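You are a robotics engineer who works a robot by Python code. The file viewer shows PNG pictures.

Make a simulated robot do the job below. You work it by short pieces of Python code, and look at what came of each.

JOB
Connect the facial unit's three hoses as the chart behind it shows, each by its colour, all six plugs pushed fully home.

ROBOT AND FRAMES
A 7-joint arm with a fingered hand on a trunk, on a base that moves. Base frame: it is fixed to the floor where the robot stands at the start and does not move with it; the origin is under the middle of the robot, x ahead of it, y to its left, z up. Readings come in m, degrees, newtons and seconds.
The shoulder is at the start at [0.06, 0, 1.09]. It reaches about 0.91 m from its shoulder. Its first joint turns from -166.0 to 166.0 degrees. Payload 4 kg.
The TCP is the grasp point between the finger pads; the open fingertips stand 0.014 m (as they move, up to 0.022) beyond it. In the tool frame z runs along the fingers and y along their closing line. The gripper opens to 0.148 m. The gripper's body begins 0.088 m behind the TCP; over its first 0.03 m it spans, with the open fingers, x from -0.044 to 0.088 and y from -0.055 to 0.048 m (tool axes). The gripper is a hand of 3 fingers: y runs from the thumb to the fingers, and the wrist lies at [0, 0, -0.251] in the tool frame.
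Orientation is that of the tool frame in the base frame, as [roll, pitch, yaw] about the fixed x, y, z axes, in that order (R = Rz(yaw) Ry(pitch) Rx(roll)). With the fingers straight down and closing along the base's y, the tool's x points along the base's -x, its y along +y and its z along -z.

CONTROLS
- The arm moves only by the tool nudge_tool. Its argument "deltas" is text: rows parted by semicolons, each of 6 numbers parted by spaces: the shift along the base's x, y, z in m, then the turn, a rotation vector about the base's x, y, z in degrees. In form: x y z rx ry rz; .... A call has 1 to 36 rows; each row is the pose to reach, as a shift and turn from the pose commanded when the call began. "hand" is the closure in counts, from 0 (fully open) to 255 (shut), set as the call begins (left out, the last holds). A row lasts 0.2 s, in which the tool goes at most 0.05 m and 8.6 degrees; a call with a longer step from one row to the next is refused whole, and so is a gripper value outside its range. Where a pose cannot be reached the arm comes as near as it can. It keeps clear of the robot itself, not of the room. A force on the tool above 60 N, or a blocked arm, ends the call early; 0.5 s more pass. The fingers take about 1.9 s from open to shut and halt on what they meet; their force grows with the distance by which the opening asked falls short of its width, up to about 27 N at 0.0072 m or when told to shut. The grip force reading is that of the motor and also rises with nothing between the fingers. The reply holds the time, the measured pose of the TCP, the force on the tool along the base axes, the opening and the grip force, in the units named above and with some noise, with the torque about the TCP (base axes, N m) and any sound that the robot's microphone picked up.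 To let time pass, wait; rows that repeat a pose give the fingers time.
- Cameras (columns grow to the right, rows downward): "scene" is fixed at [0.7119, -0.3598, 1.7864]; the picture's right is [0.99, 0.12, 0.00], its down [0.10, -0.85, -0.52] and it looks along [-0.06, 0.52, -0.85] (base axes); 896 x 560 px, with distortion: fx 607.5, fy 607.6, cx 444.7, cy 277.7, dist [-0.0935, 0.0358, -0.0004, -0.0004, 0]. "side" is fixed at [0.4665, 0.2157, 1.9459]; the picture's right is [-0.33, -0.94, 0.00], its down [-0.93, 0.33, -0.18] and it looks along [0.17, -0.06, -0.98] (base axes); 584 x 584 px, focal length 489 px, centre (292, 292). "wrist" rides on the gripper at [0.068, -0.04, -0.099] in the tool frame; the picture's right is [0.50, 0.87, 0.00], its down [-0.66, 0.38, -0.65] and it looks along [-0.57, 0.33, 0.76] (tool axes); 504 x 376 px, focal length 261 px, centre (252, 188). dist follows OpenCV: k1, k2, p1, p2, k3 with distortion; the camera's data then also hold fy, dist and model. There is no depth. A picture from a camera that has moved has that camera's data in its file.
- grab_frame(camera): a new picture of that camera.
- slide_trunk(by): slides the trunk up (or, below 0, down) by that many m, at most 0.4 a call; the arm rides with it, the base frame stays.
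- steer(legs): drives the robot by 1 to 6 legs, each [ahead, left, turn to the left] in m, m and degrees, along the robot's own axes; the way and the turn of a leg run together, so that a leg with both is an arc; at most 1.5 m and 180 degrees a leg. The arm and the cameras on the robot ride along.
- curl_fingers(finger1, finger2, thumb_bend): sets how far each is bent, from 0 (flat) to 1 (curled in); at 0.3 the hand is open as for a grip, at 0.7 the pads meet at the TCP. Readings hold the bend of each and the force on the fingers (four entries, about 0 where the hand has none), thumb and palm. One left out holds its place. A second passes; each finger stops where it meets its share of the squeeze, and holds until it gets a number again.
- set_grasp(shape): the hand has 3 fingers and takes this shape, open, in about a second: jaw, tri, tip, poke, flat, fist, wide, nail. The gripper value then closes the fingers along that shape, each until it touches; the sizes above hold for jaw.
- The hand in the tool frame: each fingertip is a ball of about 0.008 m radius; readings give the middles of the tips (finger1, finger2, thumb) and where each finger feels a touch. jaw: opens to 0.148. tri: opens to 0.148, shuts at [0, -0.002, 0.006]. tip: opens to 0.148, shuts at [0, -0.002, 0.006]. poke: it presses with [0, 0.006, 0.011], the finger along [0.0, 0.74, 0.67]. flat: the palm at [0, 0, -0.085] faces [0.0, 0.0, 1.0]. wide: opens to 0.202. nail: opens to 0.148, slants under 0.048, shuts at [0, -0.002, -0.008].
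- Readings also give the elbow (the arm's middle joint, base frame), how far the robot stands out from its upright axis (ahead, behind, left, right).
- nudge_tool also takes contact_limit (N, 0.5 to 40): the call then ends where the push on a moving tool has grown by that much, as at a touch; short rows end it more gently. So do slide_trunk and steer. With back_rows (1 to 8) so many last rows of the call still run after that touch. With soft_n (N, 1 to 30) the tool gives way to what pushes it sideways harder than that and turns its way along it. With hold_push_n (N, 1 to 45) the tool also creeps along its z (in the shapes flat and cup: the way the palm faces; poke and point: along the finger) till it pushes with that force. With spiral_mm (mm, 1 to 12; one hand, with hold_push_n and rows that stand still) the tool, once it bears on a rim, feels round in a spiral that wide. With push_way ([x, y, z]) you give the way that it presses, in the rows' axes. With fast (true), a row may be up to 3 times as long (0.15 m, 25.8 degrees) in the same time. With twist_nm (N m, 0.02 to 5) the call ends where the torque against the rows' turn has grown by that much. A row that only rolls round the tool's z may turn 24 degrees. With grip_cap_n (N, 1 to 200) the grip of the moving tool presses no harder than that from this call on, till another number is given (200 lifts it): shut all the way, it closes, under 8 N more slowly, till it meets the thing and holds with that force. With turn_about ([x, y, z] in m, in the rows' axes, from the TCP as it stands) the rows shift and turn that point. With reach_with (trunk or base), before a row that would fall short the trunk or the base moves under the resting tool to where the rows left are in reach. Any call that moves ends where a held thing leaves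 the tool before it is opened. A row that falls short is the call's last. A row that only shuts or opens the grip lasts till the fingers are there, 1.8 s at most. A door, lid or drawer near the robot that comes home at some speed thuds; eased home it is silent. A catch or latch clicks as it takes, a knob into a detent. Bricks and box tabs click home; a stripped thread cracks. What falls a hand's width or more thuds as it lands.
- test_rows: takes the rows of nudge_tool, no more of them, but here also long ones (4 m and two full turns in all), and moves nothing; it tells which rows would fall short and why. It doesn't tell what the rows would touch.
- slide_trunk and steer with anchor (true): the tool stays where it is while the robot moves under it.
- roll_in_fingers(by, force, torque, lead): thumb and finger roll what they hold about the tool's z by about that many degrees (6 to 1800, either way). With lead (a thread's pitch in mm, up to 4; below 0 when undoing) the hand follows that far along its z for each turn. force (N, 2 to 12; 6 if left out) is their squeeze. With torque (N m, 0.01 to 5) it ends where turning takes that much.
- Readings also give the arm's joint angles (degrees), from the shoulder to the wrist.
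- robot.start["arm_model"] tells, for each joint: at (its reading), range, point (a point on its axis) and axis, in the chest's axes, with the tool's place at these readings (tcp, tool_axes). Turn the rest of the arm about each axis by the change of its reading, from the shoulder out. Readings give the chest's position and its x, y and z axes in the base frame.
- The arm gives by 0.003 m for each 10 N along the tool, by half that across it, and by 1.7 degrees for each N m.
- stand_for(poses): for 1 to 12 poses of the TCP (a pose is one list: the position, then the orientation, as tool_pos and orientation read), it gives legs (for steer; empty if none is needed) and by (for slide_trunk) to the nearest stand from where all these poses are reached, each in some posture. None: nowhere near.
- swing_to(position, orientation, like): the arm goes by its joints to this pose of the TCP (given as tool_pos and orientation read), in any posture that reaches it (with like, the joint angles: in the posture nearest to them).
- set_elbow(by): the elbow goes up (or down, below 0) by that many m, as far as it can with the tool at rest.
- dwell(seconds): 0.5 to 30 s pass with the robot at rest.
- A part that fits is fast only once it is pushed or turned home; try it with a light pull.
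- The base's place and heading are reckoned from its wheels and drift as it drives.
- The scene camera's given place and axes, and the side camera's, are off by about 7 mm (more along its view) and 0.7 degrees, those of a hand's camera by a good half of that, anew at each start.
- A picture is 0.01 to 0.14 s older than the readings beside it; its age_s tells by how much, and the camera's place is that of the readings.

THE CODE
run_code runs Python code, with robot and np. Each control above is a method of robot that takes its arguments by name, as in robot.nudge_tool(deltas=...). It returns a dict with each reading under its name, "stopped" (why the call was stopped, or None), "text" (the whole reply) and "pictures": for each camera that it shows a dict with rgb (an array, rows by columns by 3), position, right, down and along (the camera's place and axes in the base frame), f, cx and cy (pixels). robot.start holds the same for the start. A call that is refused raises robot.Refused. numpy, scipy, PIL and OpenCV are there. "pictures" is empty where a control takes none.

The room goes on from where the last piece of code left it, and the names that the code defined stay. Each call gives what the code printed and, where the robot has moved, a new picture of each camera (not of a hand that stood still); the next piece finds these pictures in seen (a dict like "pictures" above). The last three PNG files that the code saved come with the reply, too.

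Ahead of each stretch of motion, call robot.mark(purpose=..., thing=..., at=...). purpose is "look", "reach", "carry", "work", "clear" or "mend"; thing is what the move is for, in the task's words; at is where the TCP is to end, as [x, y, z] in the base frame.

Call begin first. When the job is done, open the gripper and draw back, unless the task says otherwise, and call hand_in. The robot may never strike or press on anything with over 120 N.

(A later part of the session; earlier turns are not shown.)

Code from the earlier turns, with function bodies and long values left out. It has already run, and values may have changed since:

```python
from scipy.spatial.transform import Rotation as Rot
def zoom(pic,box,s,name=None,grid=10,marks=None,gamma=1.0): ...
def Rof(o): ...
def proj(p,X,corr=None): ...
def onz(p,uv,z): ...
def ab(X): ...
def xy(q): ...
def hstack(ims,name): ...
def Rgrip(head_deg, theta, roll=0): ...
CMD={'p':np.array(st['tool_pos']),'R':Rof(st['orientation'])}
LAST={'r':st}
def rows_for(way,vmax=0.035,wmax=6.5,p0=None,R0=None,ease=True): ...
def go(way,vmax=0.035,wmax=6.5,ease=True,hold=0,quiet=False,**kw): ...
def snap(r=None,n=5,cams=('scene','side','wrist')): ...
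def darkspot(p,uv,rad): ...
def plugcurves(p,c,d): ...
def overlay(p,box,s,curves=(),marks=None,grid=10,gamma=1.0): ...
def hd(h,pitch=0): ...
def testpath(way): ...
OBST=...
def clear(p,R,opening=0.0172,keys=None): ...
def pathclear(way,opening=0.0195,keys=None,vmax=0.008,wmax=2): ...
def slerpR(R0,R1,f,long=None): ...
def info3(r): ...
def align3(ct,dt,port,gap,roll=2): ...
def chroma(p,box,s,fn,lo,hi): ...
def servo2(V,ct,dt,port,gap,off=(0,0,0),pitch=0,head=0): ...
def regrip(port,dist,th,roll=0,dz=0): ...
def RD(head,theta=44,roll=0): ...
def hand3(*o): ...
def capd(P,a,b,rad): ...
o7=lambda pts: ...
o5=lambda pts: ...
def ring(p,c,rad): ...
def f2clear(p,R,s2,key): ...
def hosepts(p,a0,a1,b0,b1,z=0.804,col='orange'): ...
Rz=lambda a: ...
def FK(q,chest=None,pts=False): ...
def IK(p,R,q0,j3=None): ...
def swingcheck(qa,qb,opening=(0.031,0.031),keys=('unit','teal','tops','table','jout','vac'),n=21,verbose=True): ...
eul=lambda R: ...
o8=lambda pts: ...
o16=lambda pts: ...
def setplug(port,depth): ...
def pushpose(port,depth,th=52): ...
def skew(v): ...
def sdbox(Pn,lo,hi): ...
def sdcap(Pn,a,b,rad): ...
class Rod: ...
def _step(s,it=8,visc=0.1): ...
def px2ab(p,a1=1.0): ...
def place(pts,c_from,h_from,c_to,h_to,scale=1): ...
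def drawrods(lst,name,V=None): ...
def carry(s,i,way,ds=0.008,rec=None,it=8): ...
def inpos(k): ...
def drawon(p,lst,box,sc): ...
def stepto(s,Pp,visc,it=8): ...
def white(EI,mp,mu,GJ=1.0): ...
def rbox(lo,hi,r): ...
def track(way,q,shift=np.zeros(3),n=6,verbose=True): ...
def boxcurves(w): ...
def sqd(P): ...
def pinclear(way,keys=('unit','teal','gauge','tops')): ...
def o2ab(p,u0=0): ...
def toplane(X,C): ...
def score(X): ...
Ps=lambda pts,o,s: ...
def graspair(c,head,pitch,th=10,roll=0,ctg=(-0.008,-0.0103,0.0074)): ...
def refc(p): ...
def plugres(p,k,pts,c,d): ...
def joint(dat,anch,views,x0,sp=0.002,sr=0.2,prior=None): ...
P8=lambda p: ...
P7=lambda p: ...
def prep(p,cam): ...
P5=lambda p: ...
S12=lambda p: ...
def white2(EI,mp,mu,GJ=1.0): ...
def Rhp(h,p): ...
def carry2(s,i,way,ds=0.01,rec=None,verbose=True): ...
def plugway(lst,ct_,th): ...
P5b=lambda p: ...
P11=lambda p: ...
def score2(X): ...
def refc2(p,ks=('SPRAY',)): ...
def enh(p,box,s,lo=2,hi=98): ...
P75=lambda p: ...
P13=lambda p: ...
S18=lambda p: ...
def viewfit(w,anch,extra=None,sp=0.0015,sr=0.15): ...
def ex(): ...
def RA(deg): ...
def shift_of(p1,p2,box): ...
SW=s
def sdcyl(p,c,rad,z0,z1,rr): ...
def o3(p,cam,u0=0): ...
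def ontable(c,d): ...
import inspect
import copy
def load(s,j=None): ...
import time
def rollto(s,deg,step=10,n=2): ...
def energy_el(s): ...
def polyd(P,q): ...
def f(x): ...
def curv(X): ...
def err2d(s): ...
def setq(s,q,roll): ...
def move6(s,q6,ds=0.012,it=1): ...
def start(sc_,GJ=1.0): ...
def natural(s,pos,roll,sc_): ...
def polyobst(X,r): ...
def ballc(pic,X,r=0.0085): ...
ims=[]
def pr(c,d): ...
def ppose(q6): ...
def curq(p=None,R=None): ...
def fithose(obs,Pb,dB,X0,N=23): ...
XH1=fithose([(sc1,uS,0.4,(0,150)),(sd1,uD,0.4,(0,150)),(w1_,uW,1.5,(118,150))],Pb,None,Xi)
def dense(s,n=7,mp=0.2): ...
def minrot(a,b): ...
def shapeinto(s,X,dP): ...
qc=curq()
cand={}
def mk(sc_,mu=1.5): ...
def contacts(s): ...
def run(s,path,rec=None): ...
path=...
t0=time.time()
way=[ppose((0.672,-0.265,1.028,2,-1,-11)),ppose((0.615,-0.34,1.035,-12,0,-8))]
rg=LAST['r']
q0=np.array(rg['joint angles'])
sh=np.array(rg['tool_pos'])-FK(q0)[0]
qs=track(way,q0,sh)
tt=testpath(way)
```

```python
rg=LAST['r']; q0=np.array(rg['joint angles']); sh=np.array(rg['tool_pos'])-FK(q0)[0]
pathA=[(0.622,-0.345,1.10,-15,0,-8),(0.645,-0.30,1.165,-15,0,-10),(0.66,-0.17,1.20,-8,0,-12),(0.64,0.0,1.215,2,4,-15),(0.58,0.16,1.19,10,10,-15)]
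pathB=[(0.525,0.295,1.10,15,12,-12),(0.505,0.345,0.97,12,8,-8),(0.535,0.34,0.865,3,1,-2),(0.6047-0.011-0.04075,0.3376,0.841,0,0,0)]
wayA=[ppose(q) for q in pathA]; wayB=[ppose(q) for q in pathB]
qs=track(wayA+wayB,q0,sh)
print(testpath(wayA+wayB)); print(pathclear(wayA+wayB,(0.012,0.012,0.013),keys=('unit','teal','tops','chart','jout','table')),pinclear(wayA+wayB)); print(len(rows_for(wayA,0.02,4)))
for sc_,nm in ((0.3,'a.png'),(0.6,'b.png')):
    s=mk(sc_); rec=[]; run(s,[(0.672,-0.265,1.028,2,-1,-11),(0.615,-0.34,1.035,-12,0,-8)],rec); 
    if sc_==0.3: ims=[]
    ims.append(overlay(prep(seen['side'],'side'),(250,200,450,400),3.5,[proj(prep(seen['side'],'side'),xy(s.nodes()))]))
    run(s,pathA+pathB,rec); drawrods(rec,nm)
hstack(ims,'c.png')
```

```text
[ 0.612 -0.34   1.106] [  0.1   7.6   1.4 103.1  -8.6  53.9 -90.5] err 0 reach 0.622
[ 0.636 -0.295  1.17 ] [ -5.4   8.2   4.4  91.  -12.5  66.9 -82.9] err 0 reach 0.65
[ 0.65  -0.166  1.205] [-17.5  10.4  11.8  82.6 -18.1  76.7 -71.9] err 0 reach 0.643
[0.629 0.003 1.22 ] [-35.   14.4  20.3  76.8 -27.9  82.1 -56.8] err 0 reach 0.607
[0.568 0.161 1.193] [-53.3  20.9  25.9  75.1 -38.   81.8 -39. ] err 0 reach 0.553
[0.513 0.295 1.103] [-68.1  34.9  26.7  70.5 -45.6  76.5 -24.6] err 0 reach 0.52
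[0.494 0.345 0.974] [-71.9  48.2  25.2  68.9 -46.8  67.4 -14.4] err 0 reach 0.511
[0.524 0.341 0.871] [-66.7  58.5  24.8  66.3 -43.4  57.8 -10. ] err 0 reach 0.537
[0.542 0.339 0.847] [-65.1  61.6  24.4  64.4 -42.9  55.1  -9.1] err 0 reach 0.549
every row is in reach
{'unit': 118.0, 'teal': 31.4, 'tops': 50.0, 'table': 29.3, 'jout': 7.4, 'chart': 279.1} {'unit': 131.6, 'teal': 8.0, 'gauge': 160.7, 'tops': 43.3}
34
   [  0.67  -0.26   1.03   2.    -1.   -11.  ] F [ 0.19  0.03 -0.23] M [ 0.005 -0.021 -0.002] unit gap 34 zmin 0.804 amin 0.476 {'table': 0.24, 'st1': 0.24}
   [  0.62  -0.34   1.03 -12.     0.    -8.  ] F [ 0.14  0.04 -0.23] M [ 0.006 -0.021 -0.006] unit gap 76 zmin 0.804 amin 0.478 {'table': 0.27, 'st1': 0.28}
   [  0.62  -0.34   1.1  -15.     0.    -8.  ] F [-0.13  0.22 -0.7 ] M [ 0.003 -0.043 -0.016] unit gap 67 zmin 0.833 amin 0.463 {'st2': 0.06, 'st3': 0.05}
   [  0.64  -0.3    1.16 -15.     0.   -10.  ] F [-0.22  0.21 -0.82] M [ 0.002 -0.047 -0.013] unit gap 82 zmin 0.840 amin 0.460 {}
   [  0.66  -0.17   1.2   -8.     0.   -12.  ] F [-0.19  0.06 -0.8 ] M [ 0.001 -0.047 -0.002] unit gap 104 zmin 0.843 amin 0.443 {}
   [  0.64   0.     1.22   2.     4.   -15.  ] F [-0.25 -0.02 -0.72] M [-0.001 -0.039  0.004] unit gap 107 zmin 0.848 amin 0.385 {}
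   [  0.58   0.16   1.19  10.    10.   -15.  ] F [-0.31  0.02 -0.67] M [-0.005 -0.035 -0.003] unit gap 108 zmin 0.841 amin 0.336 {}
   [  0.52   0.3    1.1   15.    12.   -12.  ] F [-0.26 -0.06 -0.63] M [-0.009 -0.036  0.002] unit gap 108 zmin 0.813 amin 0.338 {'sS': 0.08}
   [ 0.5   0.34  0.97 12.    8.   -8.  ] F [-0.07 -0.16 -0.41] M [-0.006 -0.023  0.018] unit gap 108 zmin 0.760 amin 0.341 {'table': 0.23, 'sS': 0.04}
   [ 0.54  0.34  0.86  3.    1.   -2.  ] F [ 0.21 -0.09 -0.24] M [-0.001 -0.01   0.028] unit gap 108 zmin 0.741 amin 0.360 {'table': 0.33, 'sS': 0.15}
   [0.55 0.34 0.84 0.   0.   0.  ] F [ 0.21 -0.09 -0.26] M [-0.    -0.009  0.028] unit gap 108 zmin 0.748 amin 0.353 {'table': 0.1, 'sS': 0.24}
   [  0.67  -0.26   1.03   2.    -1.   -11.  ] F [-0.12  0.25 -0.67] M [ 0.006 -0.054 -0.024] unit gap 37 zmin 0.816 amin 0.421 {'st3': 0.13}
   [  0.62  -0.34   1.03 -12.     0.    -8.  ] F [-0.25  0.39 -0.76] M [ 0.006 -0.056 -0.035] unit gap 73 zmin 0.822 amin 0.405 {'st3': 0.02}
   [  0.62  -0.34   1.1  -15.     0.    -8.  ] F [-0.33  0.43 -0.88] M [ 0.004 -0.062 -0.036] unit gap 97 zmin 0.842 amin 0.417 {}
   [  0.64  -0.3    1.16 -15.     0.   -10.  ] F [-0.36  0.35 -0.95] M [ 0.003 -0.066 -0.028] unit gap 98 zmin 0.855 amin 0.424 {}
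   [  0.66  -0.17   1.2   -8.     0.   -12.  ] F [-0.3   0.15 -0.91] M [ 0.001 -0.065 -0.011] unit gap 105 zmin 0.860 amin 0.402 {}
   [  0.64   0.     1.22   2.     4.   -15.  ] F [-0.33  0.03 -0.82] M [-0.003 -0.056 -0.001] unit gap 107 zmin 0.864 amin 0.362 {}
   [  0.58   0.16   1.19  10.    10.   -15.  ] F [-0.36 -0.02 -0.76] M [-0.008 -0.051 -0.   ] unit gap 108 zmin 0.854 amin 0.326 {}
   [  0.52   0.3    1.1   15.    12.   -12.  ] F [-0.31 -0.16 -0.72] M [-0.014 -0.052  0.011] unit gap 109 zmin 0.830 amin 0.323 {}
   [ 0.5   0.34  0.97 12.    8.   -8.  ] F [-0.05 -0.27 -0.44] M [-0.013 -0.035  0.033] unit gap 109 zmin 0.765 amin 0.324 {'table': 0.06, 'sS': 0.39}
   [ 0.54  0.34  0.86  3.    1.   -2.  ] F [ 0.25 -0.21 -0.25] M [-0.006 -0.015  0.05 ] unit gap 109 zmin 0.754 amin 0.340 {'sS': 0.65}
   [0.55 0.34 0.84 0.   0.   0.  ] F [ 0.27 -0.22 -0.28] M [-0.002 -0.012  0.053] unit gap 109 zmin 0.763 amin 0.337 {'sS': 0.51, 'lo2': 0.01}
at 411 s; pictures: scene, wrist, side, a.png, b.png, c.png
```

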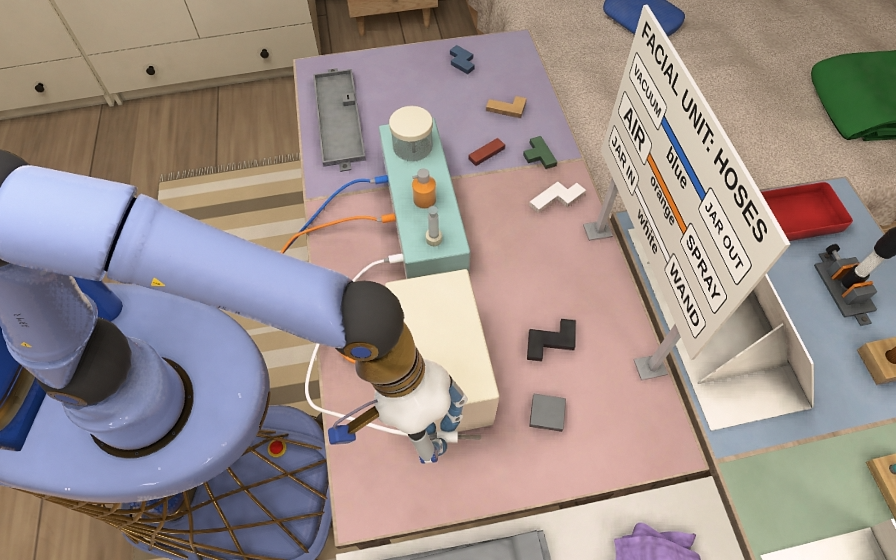

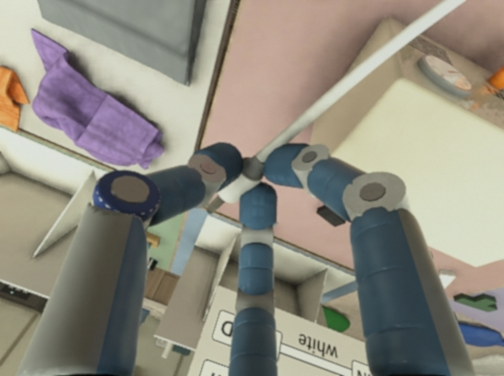

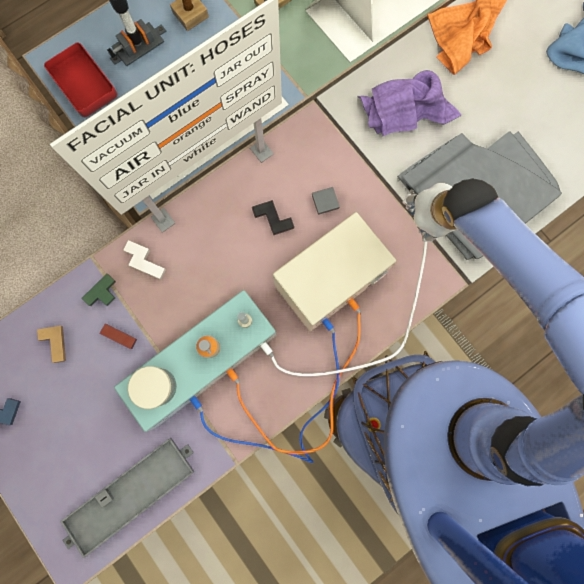

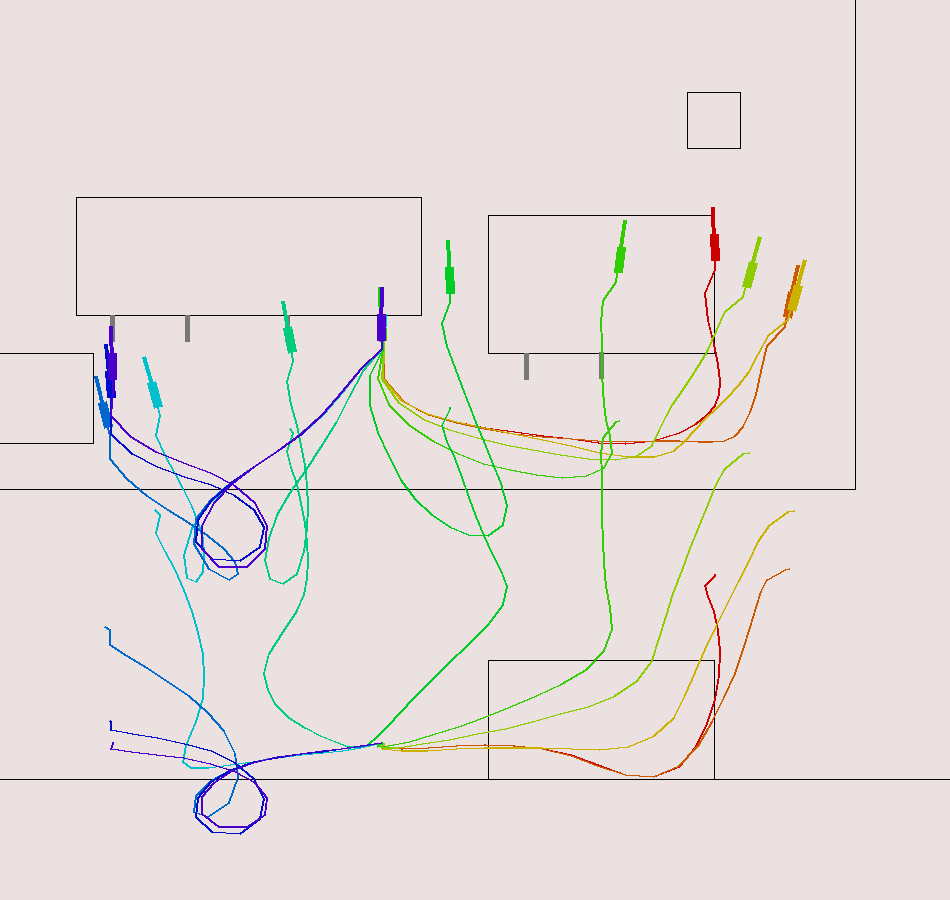

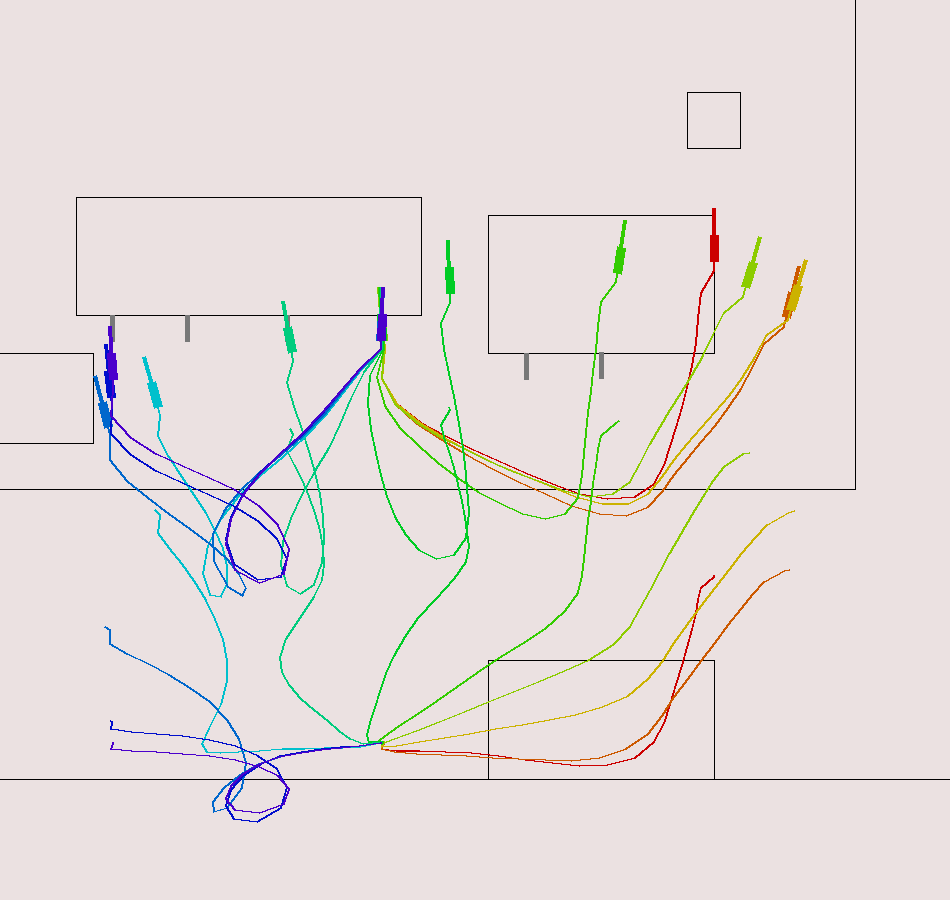

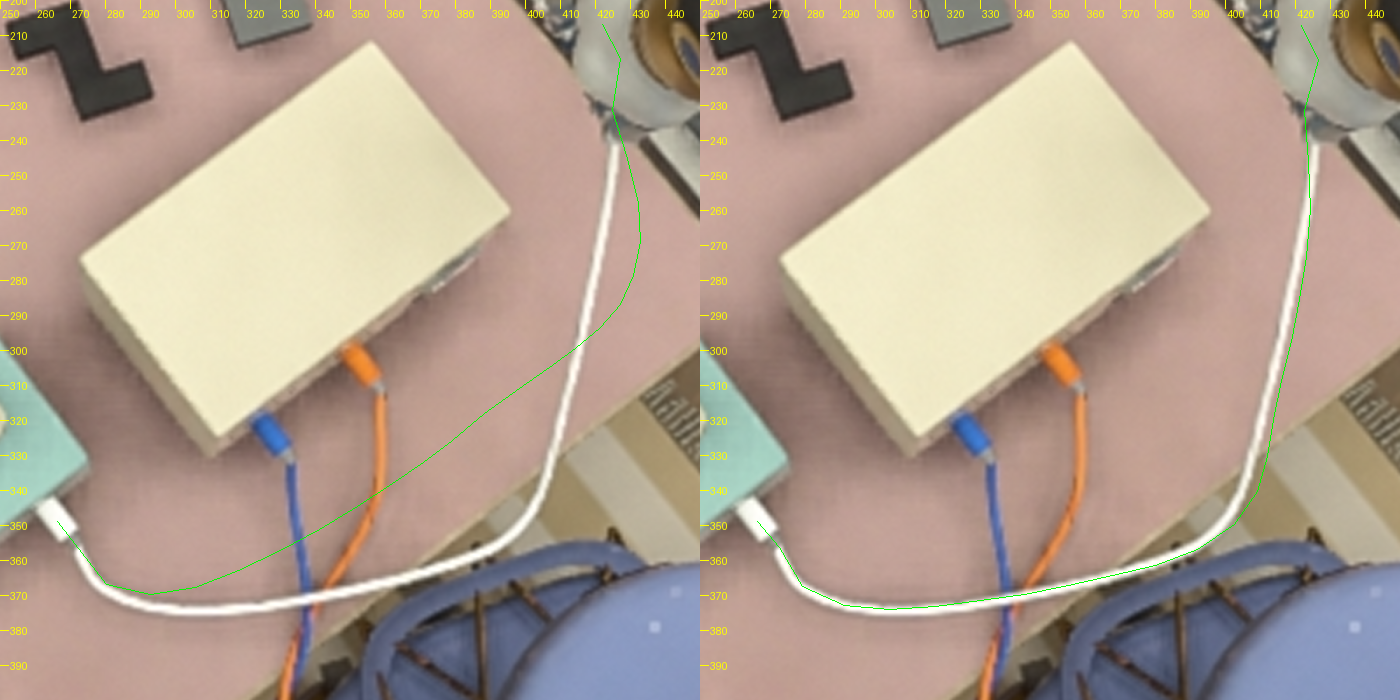

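```python
robot.mark(purpose='carry',thing='second plug of the white hose, to JAR IN',at=[float(v) for v in wayB[-1][0]])
r=go(wayA,vmax=0.02,wmax=4); info3(r)
Rr_=Rof(r['orientation']); print('M tool',Rr_.T@np.array(r['torque']),'F tool',Rr_.T@np.array(r['contact_force']))
```

```text
t: 419.1 | tool_pos: [0.4939, 0.3255, 1.1945] | orientation: [-163.2, 24.0, -145.9] | contact_force: [-0.4, 0.1, 0.2] | torque: [0.0, 0.0, -0.01] | finger_gap: 0.0092 | gripper_force: 16.8 | bend: [0.67, 0.67, 0.67] | finger forces: [5.8, 9.7, 0.0, 0.0, 18.5, 0.0] | fingertips: [[0.0127, 0.0078, 0.0048], [-0.0095, 0.0098, 0.0062], [-0.0004, -0.0129, 0.0058]] | touch: [[0.0122, 0.0032, 0.0061], [-0.0095, 0.0045, 0.0093], [0.0006, -0.0073, 0.0071]] | joint angles: [-53.2, 21.2, 26.4, 74.7, -38.1, 82.4, -38.9]
TCP ab [0.5692 0.1609 1.1945] F ab [-0.351   0.2163  0.2   ]
0 tip [0.559  0.1642 1.1831] touch [0.5608 0.1598 1.1834] touch-tip tool [-0.5 -4.6  1.3] up 0.3
1 tip [0.5788 0.1717 1.1904] touch [0.581  0.1661 1.189 ] touch-tip tool [ 0.  -5.3  3.1] up -1.3
2 tip [0.5742 0.1478 1.193 ] touch [0.5731 0.1526 1.19  ] touch-tip tool [1.  5.6 1.3] up -3.0
M tool [0.0041 0.0026 0.0087] F tool [ 0.17    0.2088 -0.3708]
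at 419 s; pictures: scene, wrist, side
```

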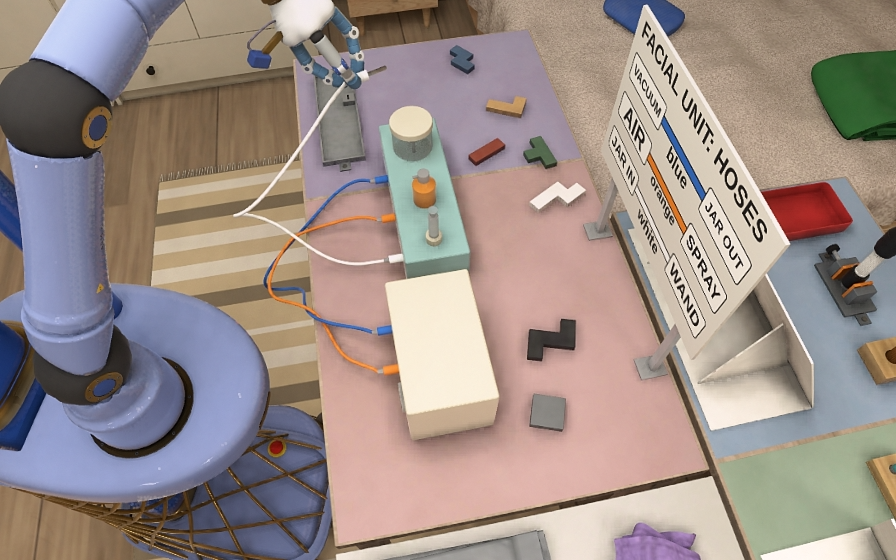

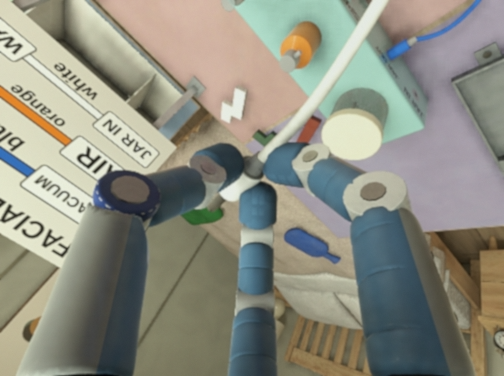

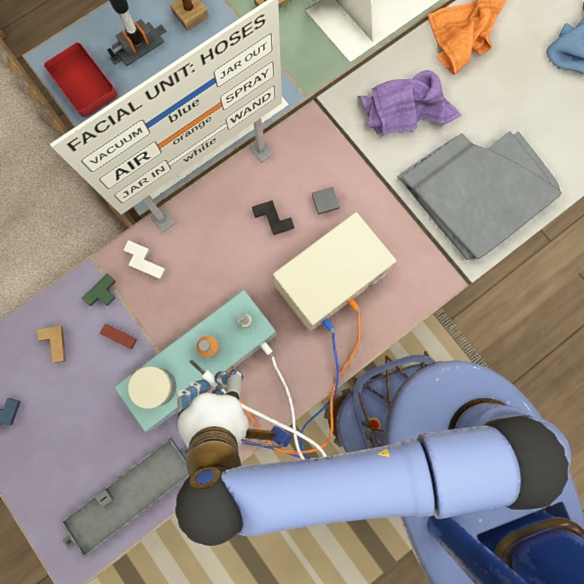

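```python
r=go(wayB,vmax=0.026,wmax=4.5,hold=1); info3(r)
wJ=r['pictures']
```

```text
t: 426.6 | tool_pos: [0.4138, 0.4879, 0.8465] | orientation: [-179.9, 14.9, -160.1] | contact_force: [-0.2, -1.0, 0.4] | torque: [-0.03, 0.0, 0.02] | finger_gap: 0.0085 | gripper_force: 16.2 | bend: [0.67, 0.67, 0.67] | finger forces: [5.6, 9.7, 0.0, 0.0, 17.1, 0.0] | fingertips: [[0.0125, 0.008, 0.0055], [-0.0095, 0.0098, 0.0062], [0.0002, -0.0119, 0.0053]] | touch: [[0.0122, 0.0025, 0.007], [-0.009, 0.0046, 0.012], [-0.0003, -0.0076, 0.0082]] | joint angles: [-65.3, 61.8, 24.1, 63.9, -42.2, 55.3, -9.8]
TCP ab [0.542  0.3399 0.8465] F ab [-0.493  -0.8927  0.4   ]
0 tip [0.531  0.3475 0.838 ] touch [0.5319 0.342  0.8366] touch-tip tool [-0.3 -5.5  1.5] up -1.4
1 tip [0.5523 0.3502 0.8429] touch [0.5535 0.345  0.8372] touch-tip tool [ 0.5 -5.2  5.8] up -5.7
2 tip [0.5436 0.3281 0.8413] touch [0.5447 0.3324 0.8387] touch-tip tool [-0.5  4.3  2.9] up -2.7
at 427 s; pictures: scene, wrist, side
```

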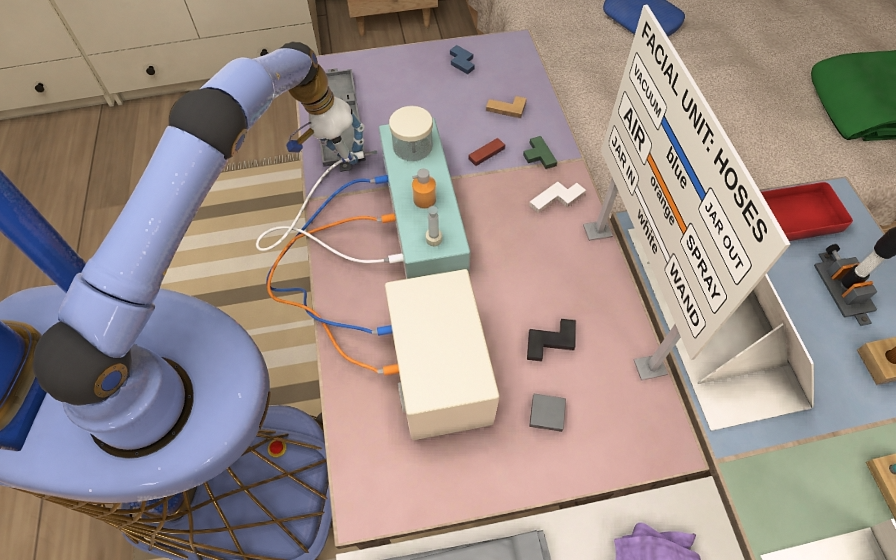

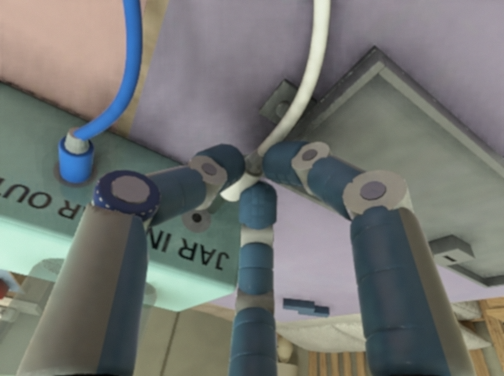

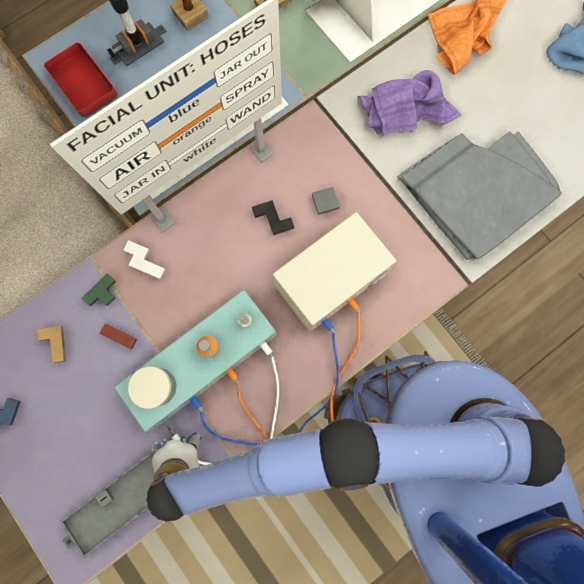

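```python
g=robot.grab_frame(camera='wrist'); im=g['pictures']['wrist']['rgb'].astype(float)
ref=seen['wrist']['rgb'].astype(float)
b_now=im[186:198,226:240].mean(); b_ref=ref[186:198,226:240].mean(); print(b_now,b_ref)
if b_now>b_ref-22:
    Rn=Rgrip(20,10,-5); pn=xy([0.481,0.303,0.8235])
    robot.mark(purpose='mend',thing='second plug of the white hose, loose in the grip',at=[float(v) for v in pn])
    r=go([(xy([0.495,0.310,0.832]),slerpR(CMD['R'],Rn,0.8)),(pn,Rn)],vmax=0.018,wmax=6); info3(r)
```

```text
184.74404761904762 195.94444444444446
t: 430.6 | tool_pos: [0.4089, 0.4847, 0.8517] | orientation: [-179.5, 14.6, -158.6] | contact_force: [-0.3, 0.1, -0.2] | torque: [0.0, 0.02, 0.0] | finger_gap: 0.0049 | gripper_force: 0.1 | bend: [0.68, 0.68, 0.68] | finger forces: [0.0, 0.0, 0.0, 0.0, 0.1, 0.0] | fingertips: [[0.0106, 0.0067, 0.0055], [-0.01, 0.0049, 0.0065], [-0.0004, -0.0108, 0.0064]] | joint angles: [-65.0, 60.6, 24.5, 65.6, -42.0, 55.3, -10.7] | stopped in row 3: the held thing left the tool; the commanded pose is now the measured one
TCP ab [0.5363 0.3384 0.8517] F ab [-0.2557  0.186  -0.2   ]
0 tip [0.527  0.3444 0.8436] no touch
1 tip [0.5473 0.344  0.8479] no touch
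2 tip [0.539  0.3277 0.8457] no touch
at 431 s; pictures: scene, wrist, side
```

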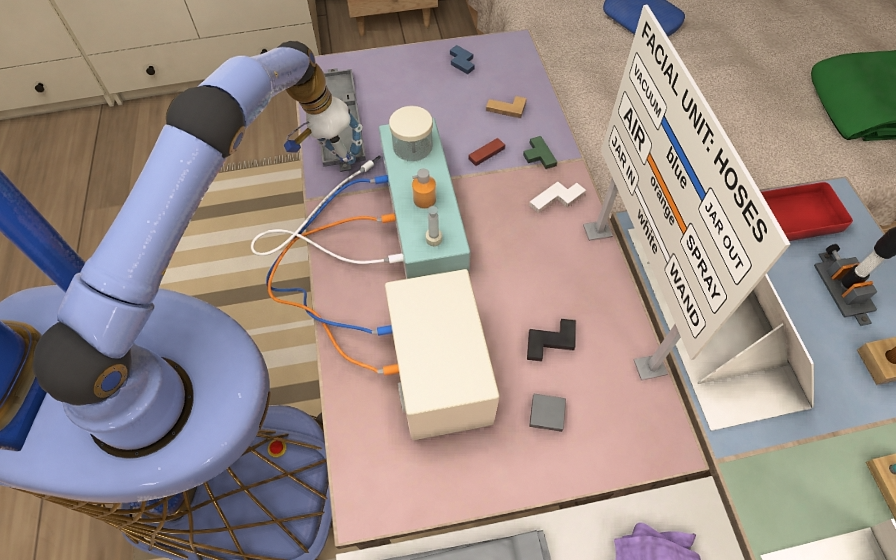

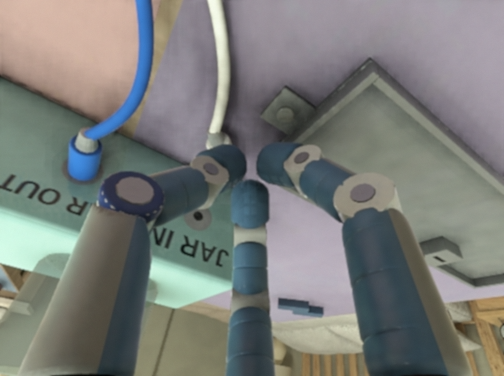

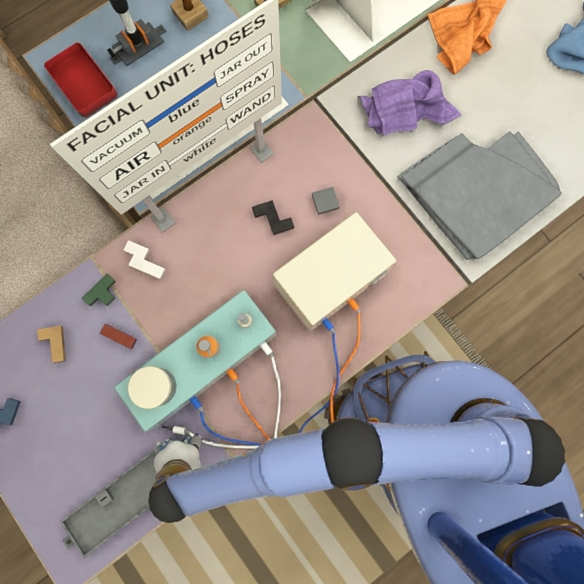

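```python
V=snap(n=5); sc2,sd2,w2_=V['scene'],V['side'],V['wrist']
zoom(sc2,(325,125,405,205),11).save('a.png')
zoom(sd2,(145,390,235,470),11).save('b.png')
zoom(w2_,(140,60,320,240),5.2,gamma=0.75).save('c.png')
```

```text
at 431 s; pictures: a.png, b.png, c.png
```

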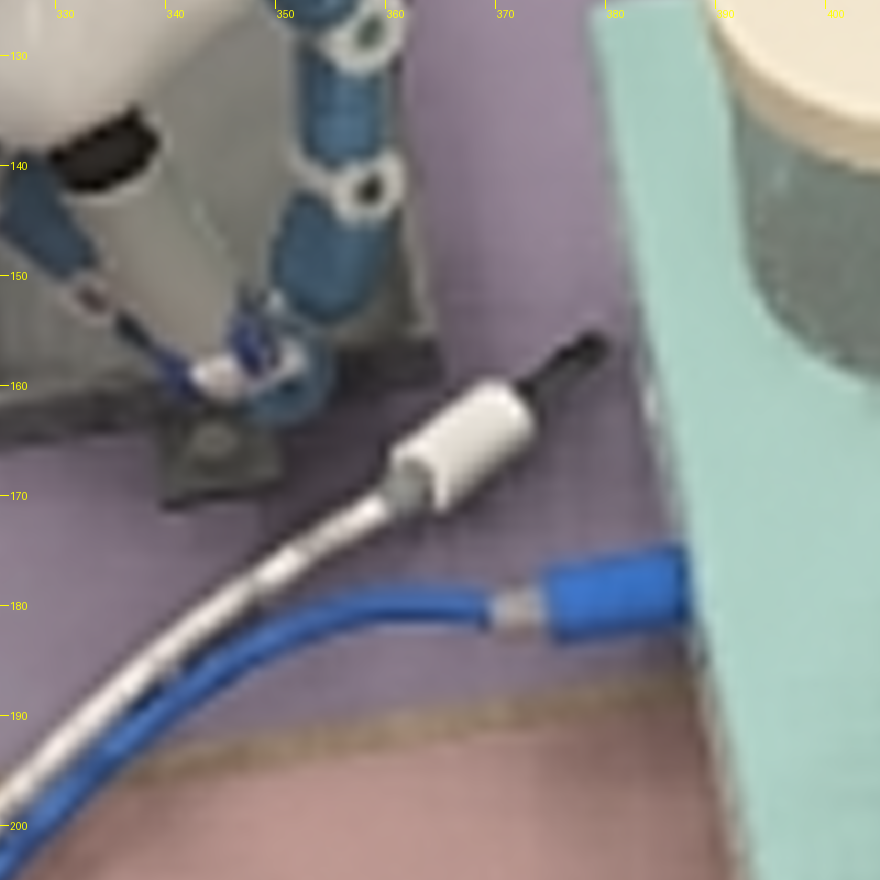

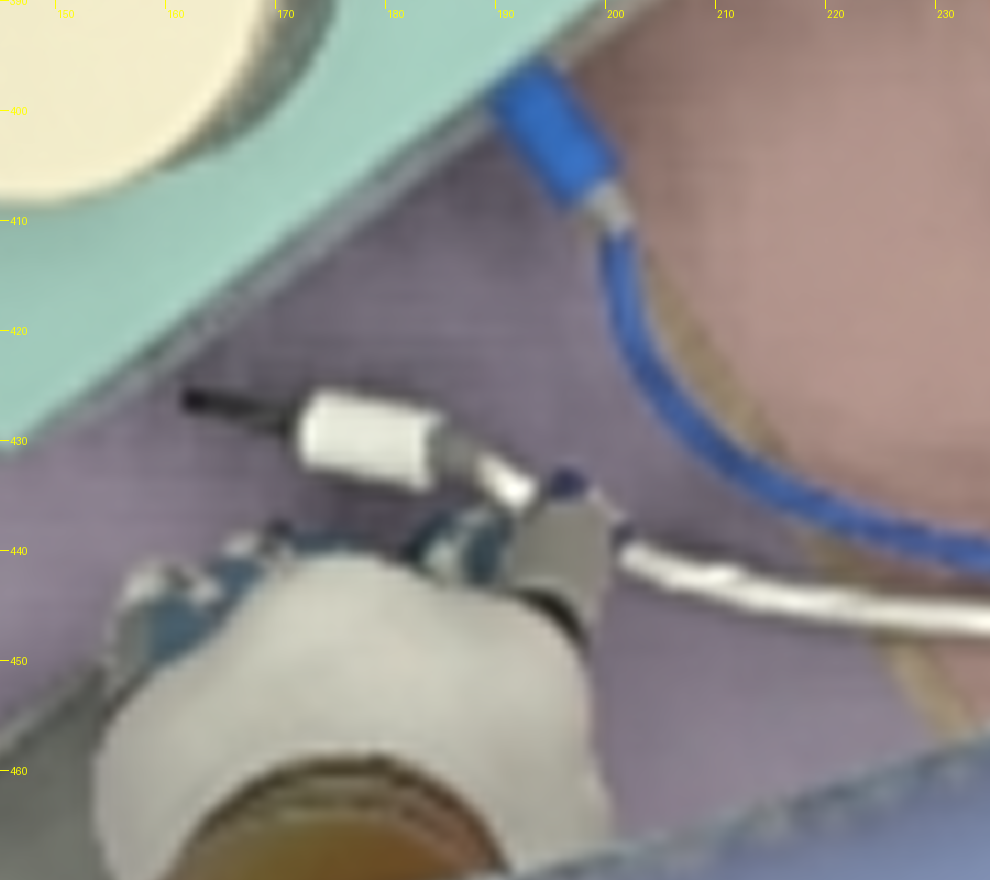

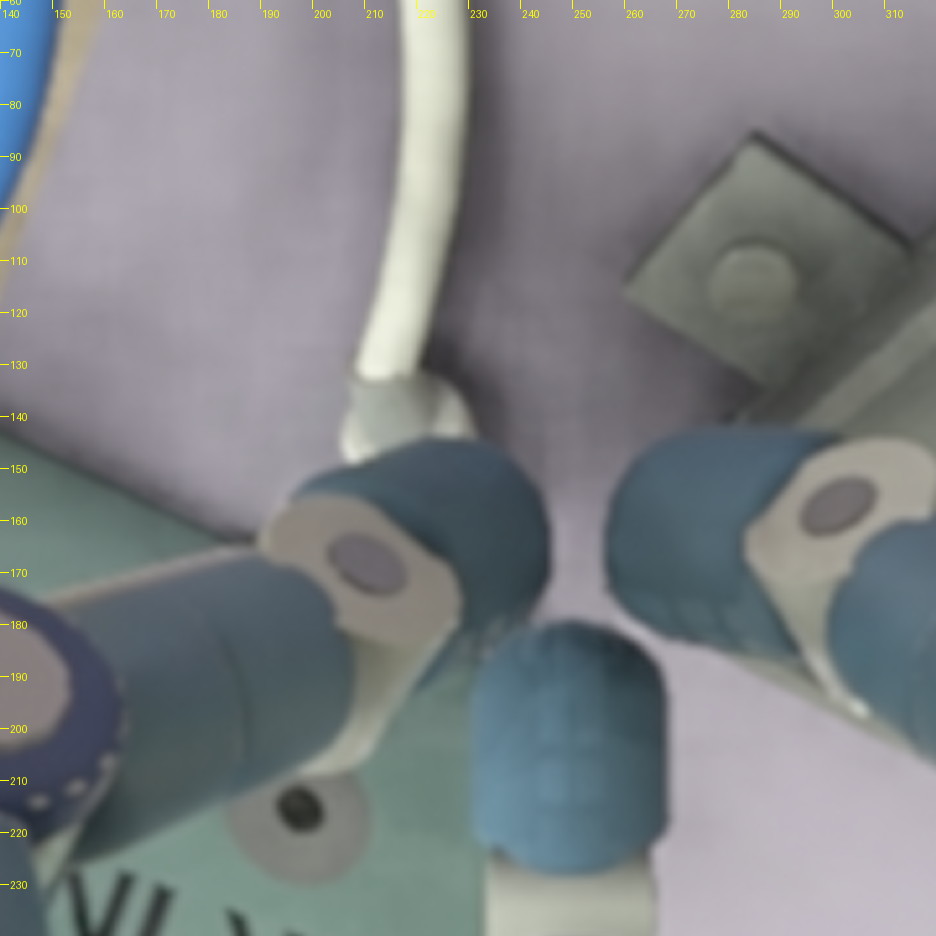

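```python
oS=(325,125); oD=(145,390)
dat=[(sc2,'t',Ps([(601,344)],oS,11)),(sd2,'t',Ps([(184,398)],oD,11)),(sc2,'c',Ps([(464,446)],oS,11)),(sd2,'c',Ps([(368,440)],oD,11)),
     (w2_,'b',Ps([(342,440),(475,430),(450,390)],(140,60),5.2))]
portJ=darkspot(w2_,np.array([197.6,215.6])) if False else Ps([(300,810)],(140,60),5.2)[0]
c3,h3,p3=joint(dat,[(w2_,'port','JIN',[portJ])],[w2_],[0.565,0.325,0.809,45,0],sp=0.002,sr=0.15,prior=lambda c,d:np.array([(c[2]-0.8085)/0.001]))
hstack([overlay(sc2,(325,125,405,205),8,plugcurves(sc2,c3,hd(h3,p3))),overlay(sd2,(145,390,235,470),8,plugcurves(sd2,c3,hd(h3,p3)))],'a.png')
# tray corners and the blue hose
for nm,pic,uv,z in (('tray corner scene',sc2,Ps([(440,342)],oS,11)[0],0.815),('tray corner wrist',w2_,np.array([371,58.]),0.815),('tab1',w2_,Ps([(622,293)],(140,60),5.2)[0],0.804),('tab2',w2_,Ps([(755,130)],(140,60),5.2)[0],0.804)):
    print(nm,ab(onz(pic,uv,z)).round(4))
uB=Ps([(490,608),(400,603),(320,618),(230,670),(130,755),(20,860)],oS,11); uBd=Ps([(618,235),(625,330),(680,420),(770,485),(880,530),(985,553)],oD,11)
XB=[]
for u in uB:
    zs=np.linspace(0.80,0.85,51); P=np.array([onz(sc2,u,z) for z in zs]); e=np.abs(polyd(uBd,proj(sd2,P))); XB.append(ab(P[e.argmin()]))
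XB=np.array(XB); print(XB.round(3))
```

```text
plug [  0.5692   0.3321   0.8096  44.1415 -10.4398] sd [0.0005 0.0005 0.0007 1.062  1.6474] rms 0.65
view [-0.2383  2.1595 -0.2238] [0.0336 0.0084 0.004 ]
tray corner scene [0.5671 0.3551 0.815 ]
tray corner wrist [0.4727 0.3524 0.815 ]
tab1 [0.534  0.3367 0.804 ]
tab2 [0.5094 0.3359 0.804 ]
[[0.569 0.263 0.841]
 [0.552 0.274 0.834]
 [0.537 0.275 0.832]
 [0.519 0.273 0.824]
 [0.498 0.263 0.816]
 [0.475 0.246 0.811]]
at 431 s; pictures: a.png
```

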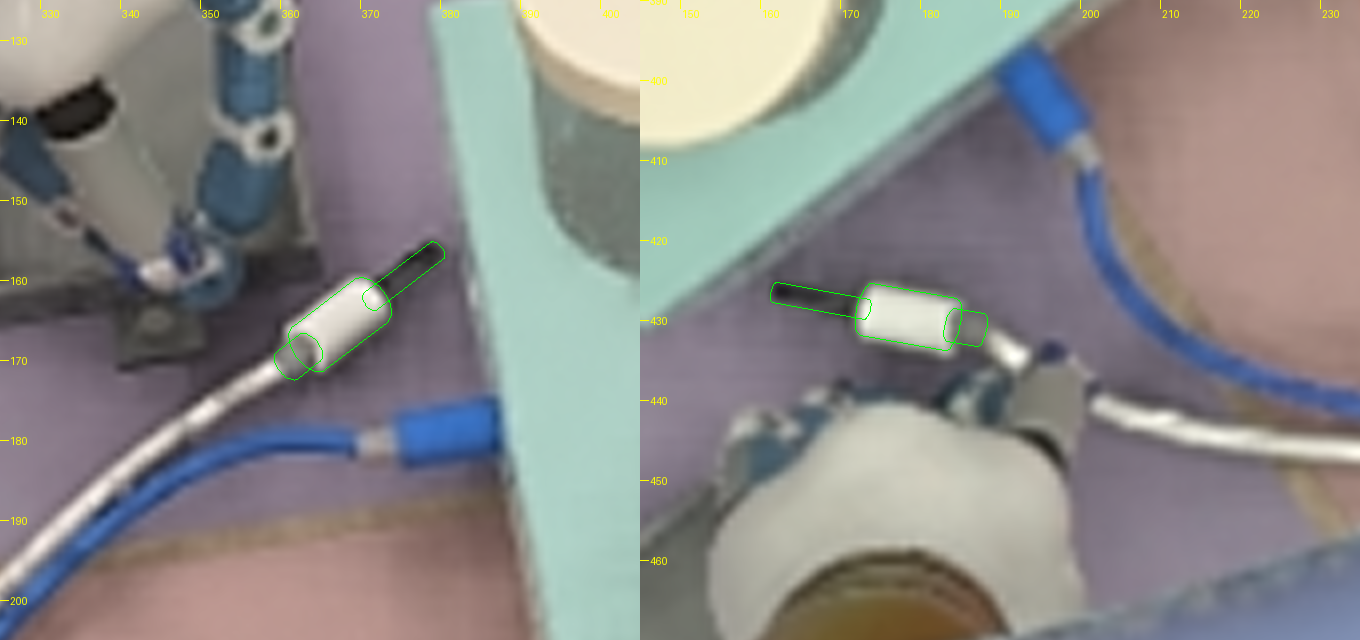

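```python
def boxd(lo,hi): 
    lo=np.array(lo);hi=np.array(hi)
    return lambda P:sdbox(P,lo,hi)[0]
OBST['tray']=lambda P:np.minimum(boxd([0.473,0.3545,0.7],[0.567,0.6,0.815])(P),boxd([0.509,0.336,0.7],[0.534,0.36,0.8045])(P))
OBST['bl']=polyobst(np.vstack([[0.575,0.263,0.841],XB]),0.003)
keys=('teal','tops','jout','tray','bl','table')
res=[]
for dh in (-30,-20,-10,0,10,20):
  for th_ in (-5,0,5,10,15,20):
    for rl in (-30,-20,-10,0,10):
      for st in (0.026,):
        R=Rgrip(h3+dh,th_,rl); c=xy([0.5692,0.3321,0.809]); p=c-R@np.array([-0.008,-0.0103,0.0068])
        cl=clear(p,R,(0.0119,0.0119,st),keys); cl2={k:v for k,v in cl.items() if k!='table'}
        res.append((min(cl2.values()),dh,th_,rl,cl))
res.sort(key=lambda x:-x[0])
for x in res[:14]: print(x)
print([x for x in res if x[1]==0][:6])
```

```text
(-2.0, -10, 5, 10, {'teal': 2.7, 'tops': 24.0, 'table': -2.6, 'jout': 0.6, 'tray': -2.0, 'bl': 8.4})
(-2.1, -30, 15, 10, {'teal': 10.8, 'tops': 35.8, 'table': -4.0, 'jout': 0.6, 'tray': -2.1, 'bl': 2.3})
(-2.2, -30, 10, 10, {'teal': 5.8, 'tops': 30.8, 'table': -3.3, 'jout': 4.8, 'tray': -2.2, 'bl': 4.2})
(-2.3, -30, 5, 10, {'teal': 1.0, 'tops': 26.1, 'table': -2.6, 'jout': 8.5, 'tray': -2.3, 'bl': 6.0})
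(-2.3, -20, 10, 10, {'teal': 9.9, 'tops': 34.9, 'table': -3.3, 'jout': 0.6, 'tray': -2.3, 'bl': 2.9})
(-2.5, -10, 0, 10, {'teal': -1.1, 'tops': 14.5, 'table': -1.9, 'jout': 3.9, 'tray': -2.5, 'bl': 11.8})
(-2.7, -20, 5, 10, {'teal': 5.5, 'tops': 27.6, 'table': -2.6, 'jout': 3.9, 'tray': -2.7, 'bl': 6.1})
(-3.0, -20, 0, 10, {'teal': 1.4, 'tops': 17.4, 'table': -1.9, 'jout': 7.6, 'tray': -3.0, 'bl': 9.3})
(-3.1, -10, 10, 10, {'teal': 6.5, 'tops': 32.4, 'table': -3.3, 'jout': -3.1, 'tray': -1.6, 'bl': 5.8})
(-3.3, -20, -5, 10, {'teal': -2.4, 'tops': 7.1, 'table': -1.3, 'jout': 9.1, 'tray': -3.3, 'bl': 11.8})
(-3.4, -30, 0, 0, {'teal': -1.1, 'tops': 25.2, 'table': 0.8, 'jout': 12.2, 'tray': -3.4, 'bl': 17.5})
(-3.4, -30, 0, 10, {'teal': -3.4, 'tops': 20.5, 'table': -1.9, 'jout': 11.9, 'tray': -2.4, 'bl': 8.0})
(-3.6, -30, 5, 0, {'teal': 3.5, 'tops': 28.9, 'table': -0.8, 'jout': 8.2, 'tray': -3.6, 'bl': 15.5})
(-3.6, -30, 20, 10, {'teal': 15.7, 'tops': 40.7, 'table': -4.7, 'jout': -3.6, 'tray': -1.9, 'bl': -0.2})
[(-4.7, 0, 5, 10, {'teal': -4.7, 'tops': 19.2, 'table': -2.6, 'jout': -1.4, 'tray': -1.0, 'bl': 14.7}), (-4.8, 0, 0, 0, {'teal': -2.1, 'tops': 24.3, 'table': 0.8, 'jout': -1.0, 'tray': -4.8, 'bl': 23.9}), (-4.8, 0, 5, 0, {'teal': 1.2, 'tops': 27.3, 'table': -0.8, 'jout': -4.8, 'tray': -4.1, 'bl': 19.7}), (-5.3, 0, 10, 10, {'teal': -1.4, 'tops': 27.1, 'table': -3.3, 'jout': -5.3, 'tray': -0.4, 'bl': 10.6}), (-5.5, 0, -5, 0, {'teal': -5.4, 'tops': 18.5, 'table': 0.6, 'jout': 2.1, 'tray': -5.5, 'bl': 28.0}), (-7.4, 0, 0, -10, {'teal': 4.8, 'tops': 29.8, 'table': -2.0, 'jout': -4.0, 'tray': -7.4, 'bl': 31.2})]
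at 431 s; pictures: none, as the robot has not moved
```

```python
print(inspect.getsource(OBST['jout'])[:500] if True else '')
OBST['joutb']=polyobst([[0.5865,0.2628,0.841],[0.60,0.2628,0.841]],0.0078)
keys=('teal','joutb','tray','bl')
for hh in (45,35,25,15):
    print('heading',hh)
    for a_ in (0.565,0.555,0.545,0.53,0.51,0.49,0.47):
        row=[]
        for b_ in (0.29,0.30,0.31,0.315,0.32,0.325,0.33):
            best=None
            for th_ in (3,8):
                R=Rgrip(hh,th_,0); p=xy([a_,b_,0.809])-R@np.array([-0.008,-0.0103,0.0068]); cl=clear(p,R,(0.0119,0.0119,0.028),keys)
                hard=min(cl['teal'],cl['joutb'],cl['tray']); 
                if best is None or min(hard,cl['bl']+3)>min(best[0],best[1]+3): best=(hard,cl['bl'])
            row.append('%5.1f/%5.1f'%best)
        print('  ',a_,' '.join(row))
```

```text
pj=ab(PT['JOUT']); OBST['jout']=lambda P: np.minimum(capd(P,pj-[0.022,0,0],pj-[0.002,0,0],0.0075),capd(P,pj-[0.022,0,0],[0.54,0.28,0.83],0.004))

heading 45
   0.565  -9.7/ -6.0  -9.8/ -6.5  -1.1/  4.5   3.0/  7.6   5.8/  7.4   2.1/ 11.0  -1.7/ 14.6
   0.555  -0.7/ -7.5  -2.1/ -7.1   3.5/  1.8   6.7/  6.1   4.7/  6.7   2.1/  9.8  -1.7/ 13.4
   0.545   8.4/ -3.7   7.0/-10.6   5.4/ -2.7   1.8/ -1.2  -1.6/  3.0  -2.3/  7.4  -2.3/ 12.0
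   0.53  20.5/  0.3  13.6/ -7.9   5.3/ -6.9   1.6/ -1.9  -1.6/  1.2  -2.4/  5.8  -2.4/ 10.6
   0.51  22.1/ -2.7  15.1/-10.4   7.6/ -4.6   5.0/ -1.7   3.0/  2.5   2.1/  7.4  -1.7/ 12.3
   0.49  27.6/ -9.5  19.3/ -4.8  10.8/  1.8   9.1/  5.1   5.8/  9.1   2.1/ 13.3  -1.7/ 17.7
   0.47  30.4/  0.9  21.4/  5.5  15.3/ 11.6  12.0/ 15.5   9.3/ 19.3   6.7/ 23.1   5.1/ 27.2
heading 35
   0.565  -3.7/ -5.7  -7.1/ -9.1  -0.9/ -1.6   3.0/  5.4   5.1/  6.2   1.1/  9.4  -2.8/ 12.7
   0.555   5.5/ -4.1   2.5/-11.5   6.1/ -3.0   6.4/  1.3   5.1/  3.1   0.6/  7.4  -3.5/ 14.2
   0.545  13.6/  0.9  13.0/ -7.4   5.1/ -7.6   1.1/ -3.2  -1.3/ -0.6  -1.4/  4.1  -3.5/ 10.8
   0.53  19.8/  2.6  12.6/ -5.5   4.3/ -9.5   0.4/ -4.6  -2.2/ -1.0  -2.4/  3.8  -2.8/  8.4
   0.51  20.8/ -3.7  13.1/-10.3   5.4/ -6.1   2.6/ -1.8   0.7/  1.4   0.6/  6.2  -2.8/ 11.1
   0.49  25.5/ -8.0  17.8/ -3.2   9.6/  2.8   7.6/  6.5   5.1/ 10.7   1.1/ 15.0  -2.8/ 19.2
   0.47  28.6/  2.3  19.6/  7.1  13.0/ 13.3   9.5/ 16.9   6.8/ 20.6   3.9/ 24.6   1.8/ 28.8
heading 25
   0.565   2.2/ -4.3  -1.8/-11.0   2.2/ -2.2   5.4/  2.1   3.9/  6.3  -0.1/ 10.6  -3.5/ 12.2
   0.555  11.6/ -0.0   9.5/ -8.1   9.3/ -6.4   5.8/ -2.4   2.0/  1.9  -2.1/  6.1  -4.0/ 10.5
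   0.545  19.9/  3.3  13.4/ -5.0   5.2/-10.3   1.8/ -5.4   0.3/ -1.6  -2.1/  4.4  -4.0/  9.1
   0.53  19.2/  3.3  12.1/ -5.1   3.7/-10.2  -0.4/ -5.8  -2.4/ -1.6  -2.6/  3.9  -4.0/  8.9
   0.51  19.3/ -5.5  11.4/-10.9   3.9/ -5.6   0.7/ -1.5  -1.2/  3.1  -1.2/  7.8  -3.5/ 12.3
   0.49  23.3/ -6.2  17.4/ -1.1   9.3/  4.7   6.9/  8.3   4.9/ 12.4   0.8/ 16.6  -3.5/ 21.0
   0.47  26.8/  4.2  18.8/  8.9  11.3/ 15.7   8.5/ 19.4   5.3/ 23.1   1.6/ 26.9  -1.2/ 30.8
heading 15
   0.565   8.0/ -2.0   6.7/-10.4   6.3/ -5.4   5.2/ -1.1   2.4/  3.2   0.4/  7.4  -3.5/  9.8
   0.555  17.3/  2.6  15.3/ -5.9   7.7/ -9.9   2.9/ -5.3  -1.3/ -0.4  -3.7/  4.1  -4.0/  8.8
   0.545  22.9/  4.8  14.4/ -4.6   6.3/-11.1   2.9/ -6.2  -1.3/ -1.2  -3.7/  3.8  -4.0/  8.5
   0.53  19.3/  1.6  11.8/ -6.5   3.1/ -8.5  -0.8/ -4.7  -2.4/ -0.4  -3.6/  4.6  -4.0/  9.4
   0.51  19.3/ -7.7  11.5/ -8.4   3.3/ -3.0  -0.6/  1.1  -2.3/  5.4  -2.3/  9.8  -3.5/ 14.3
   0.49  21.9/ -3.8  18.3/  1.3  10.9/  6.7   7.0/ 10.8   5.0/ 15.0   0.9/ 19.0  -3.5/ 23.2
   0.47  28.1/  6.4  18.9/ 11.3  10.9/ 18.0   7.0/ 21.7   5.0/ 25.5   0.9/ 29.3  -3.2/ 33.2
at 431 s; pictures: none, as the robot has not moved
```

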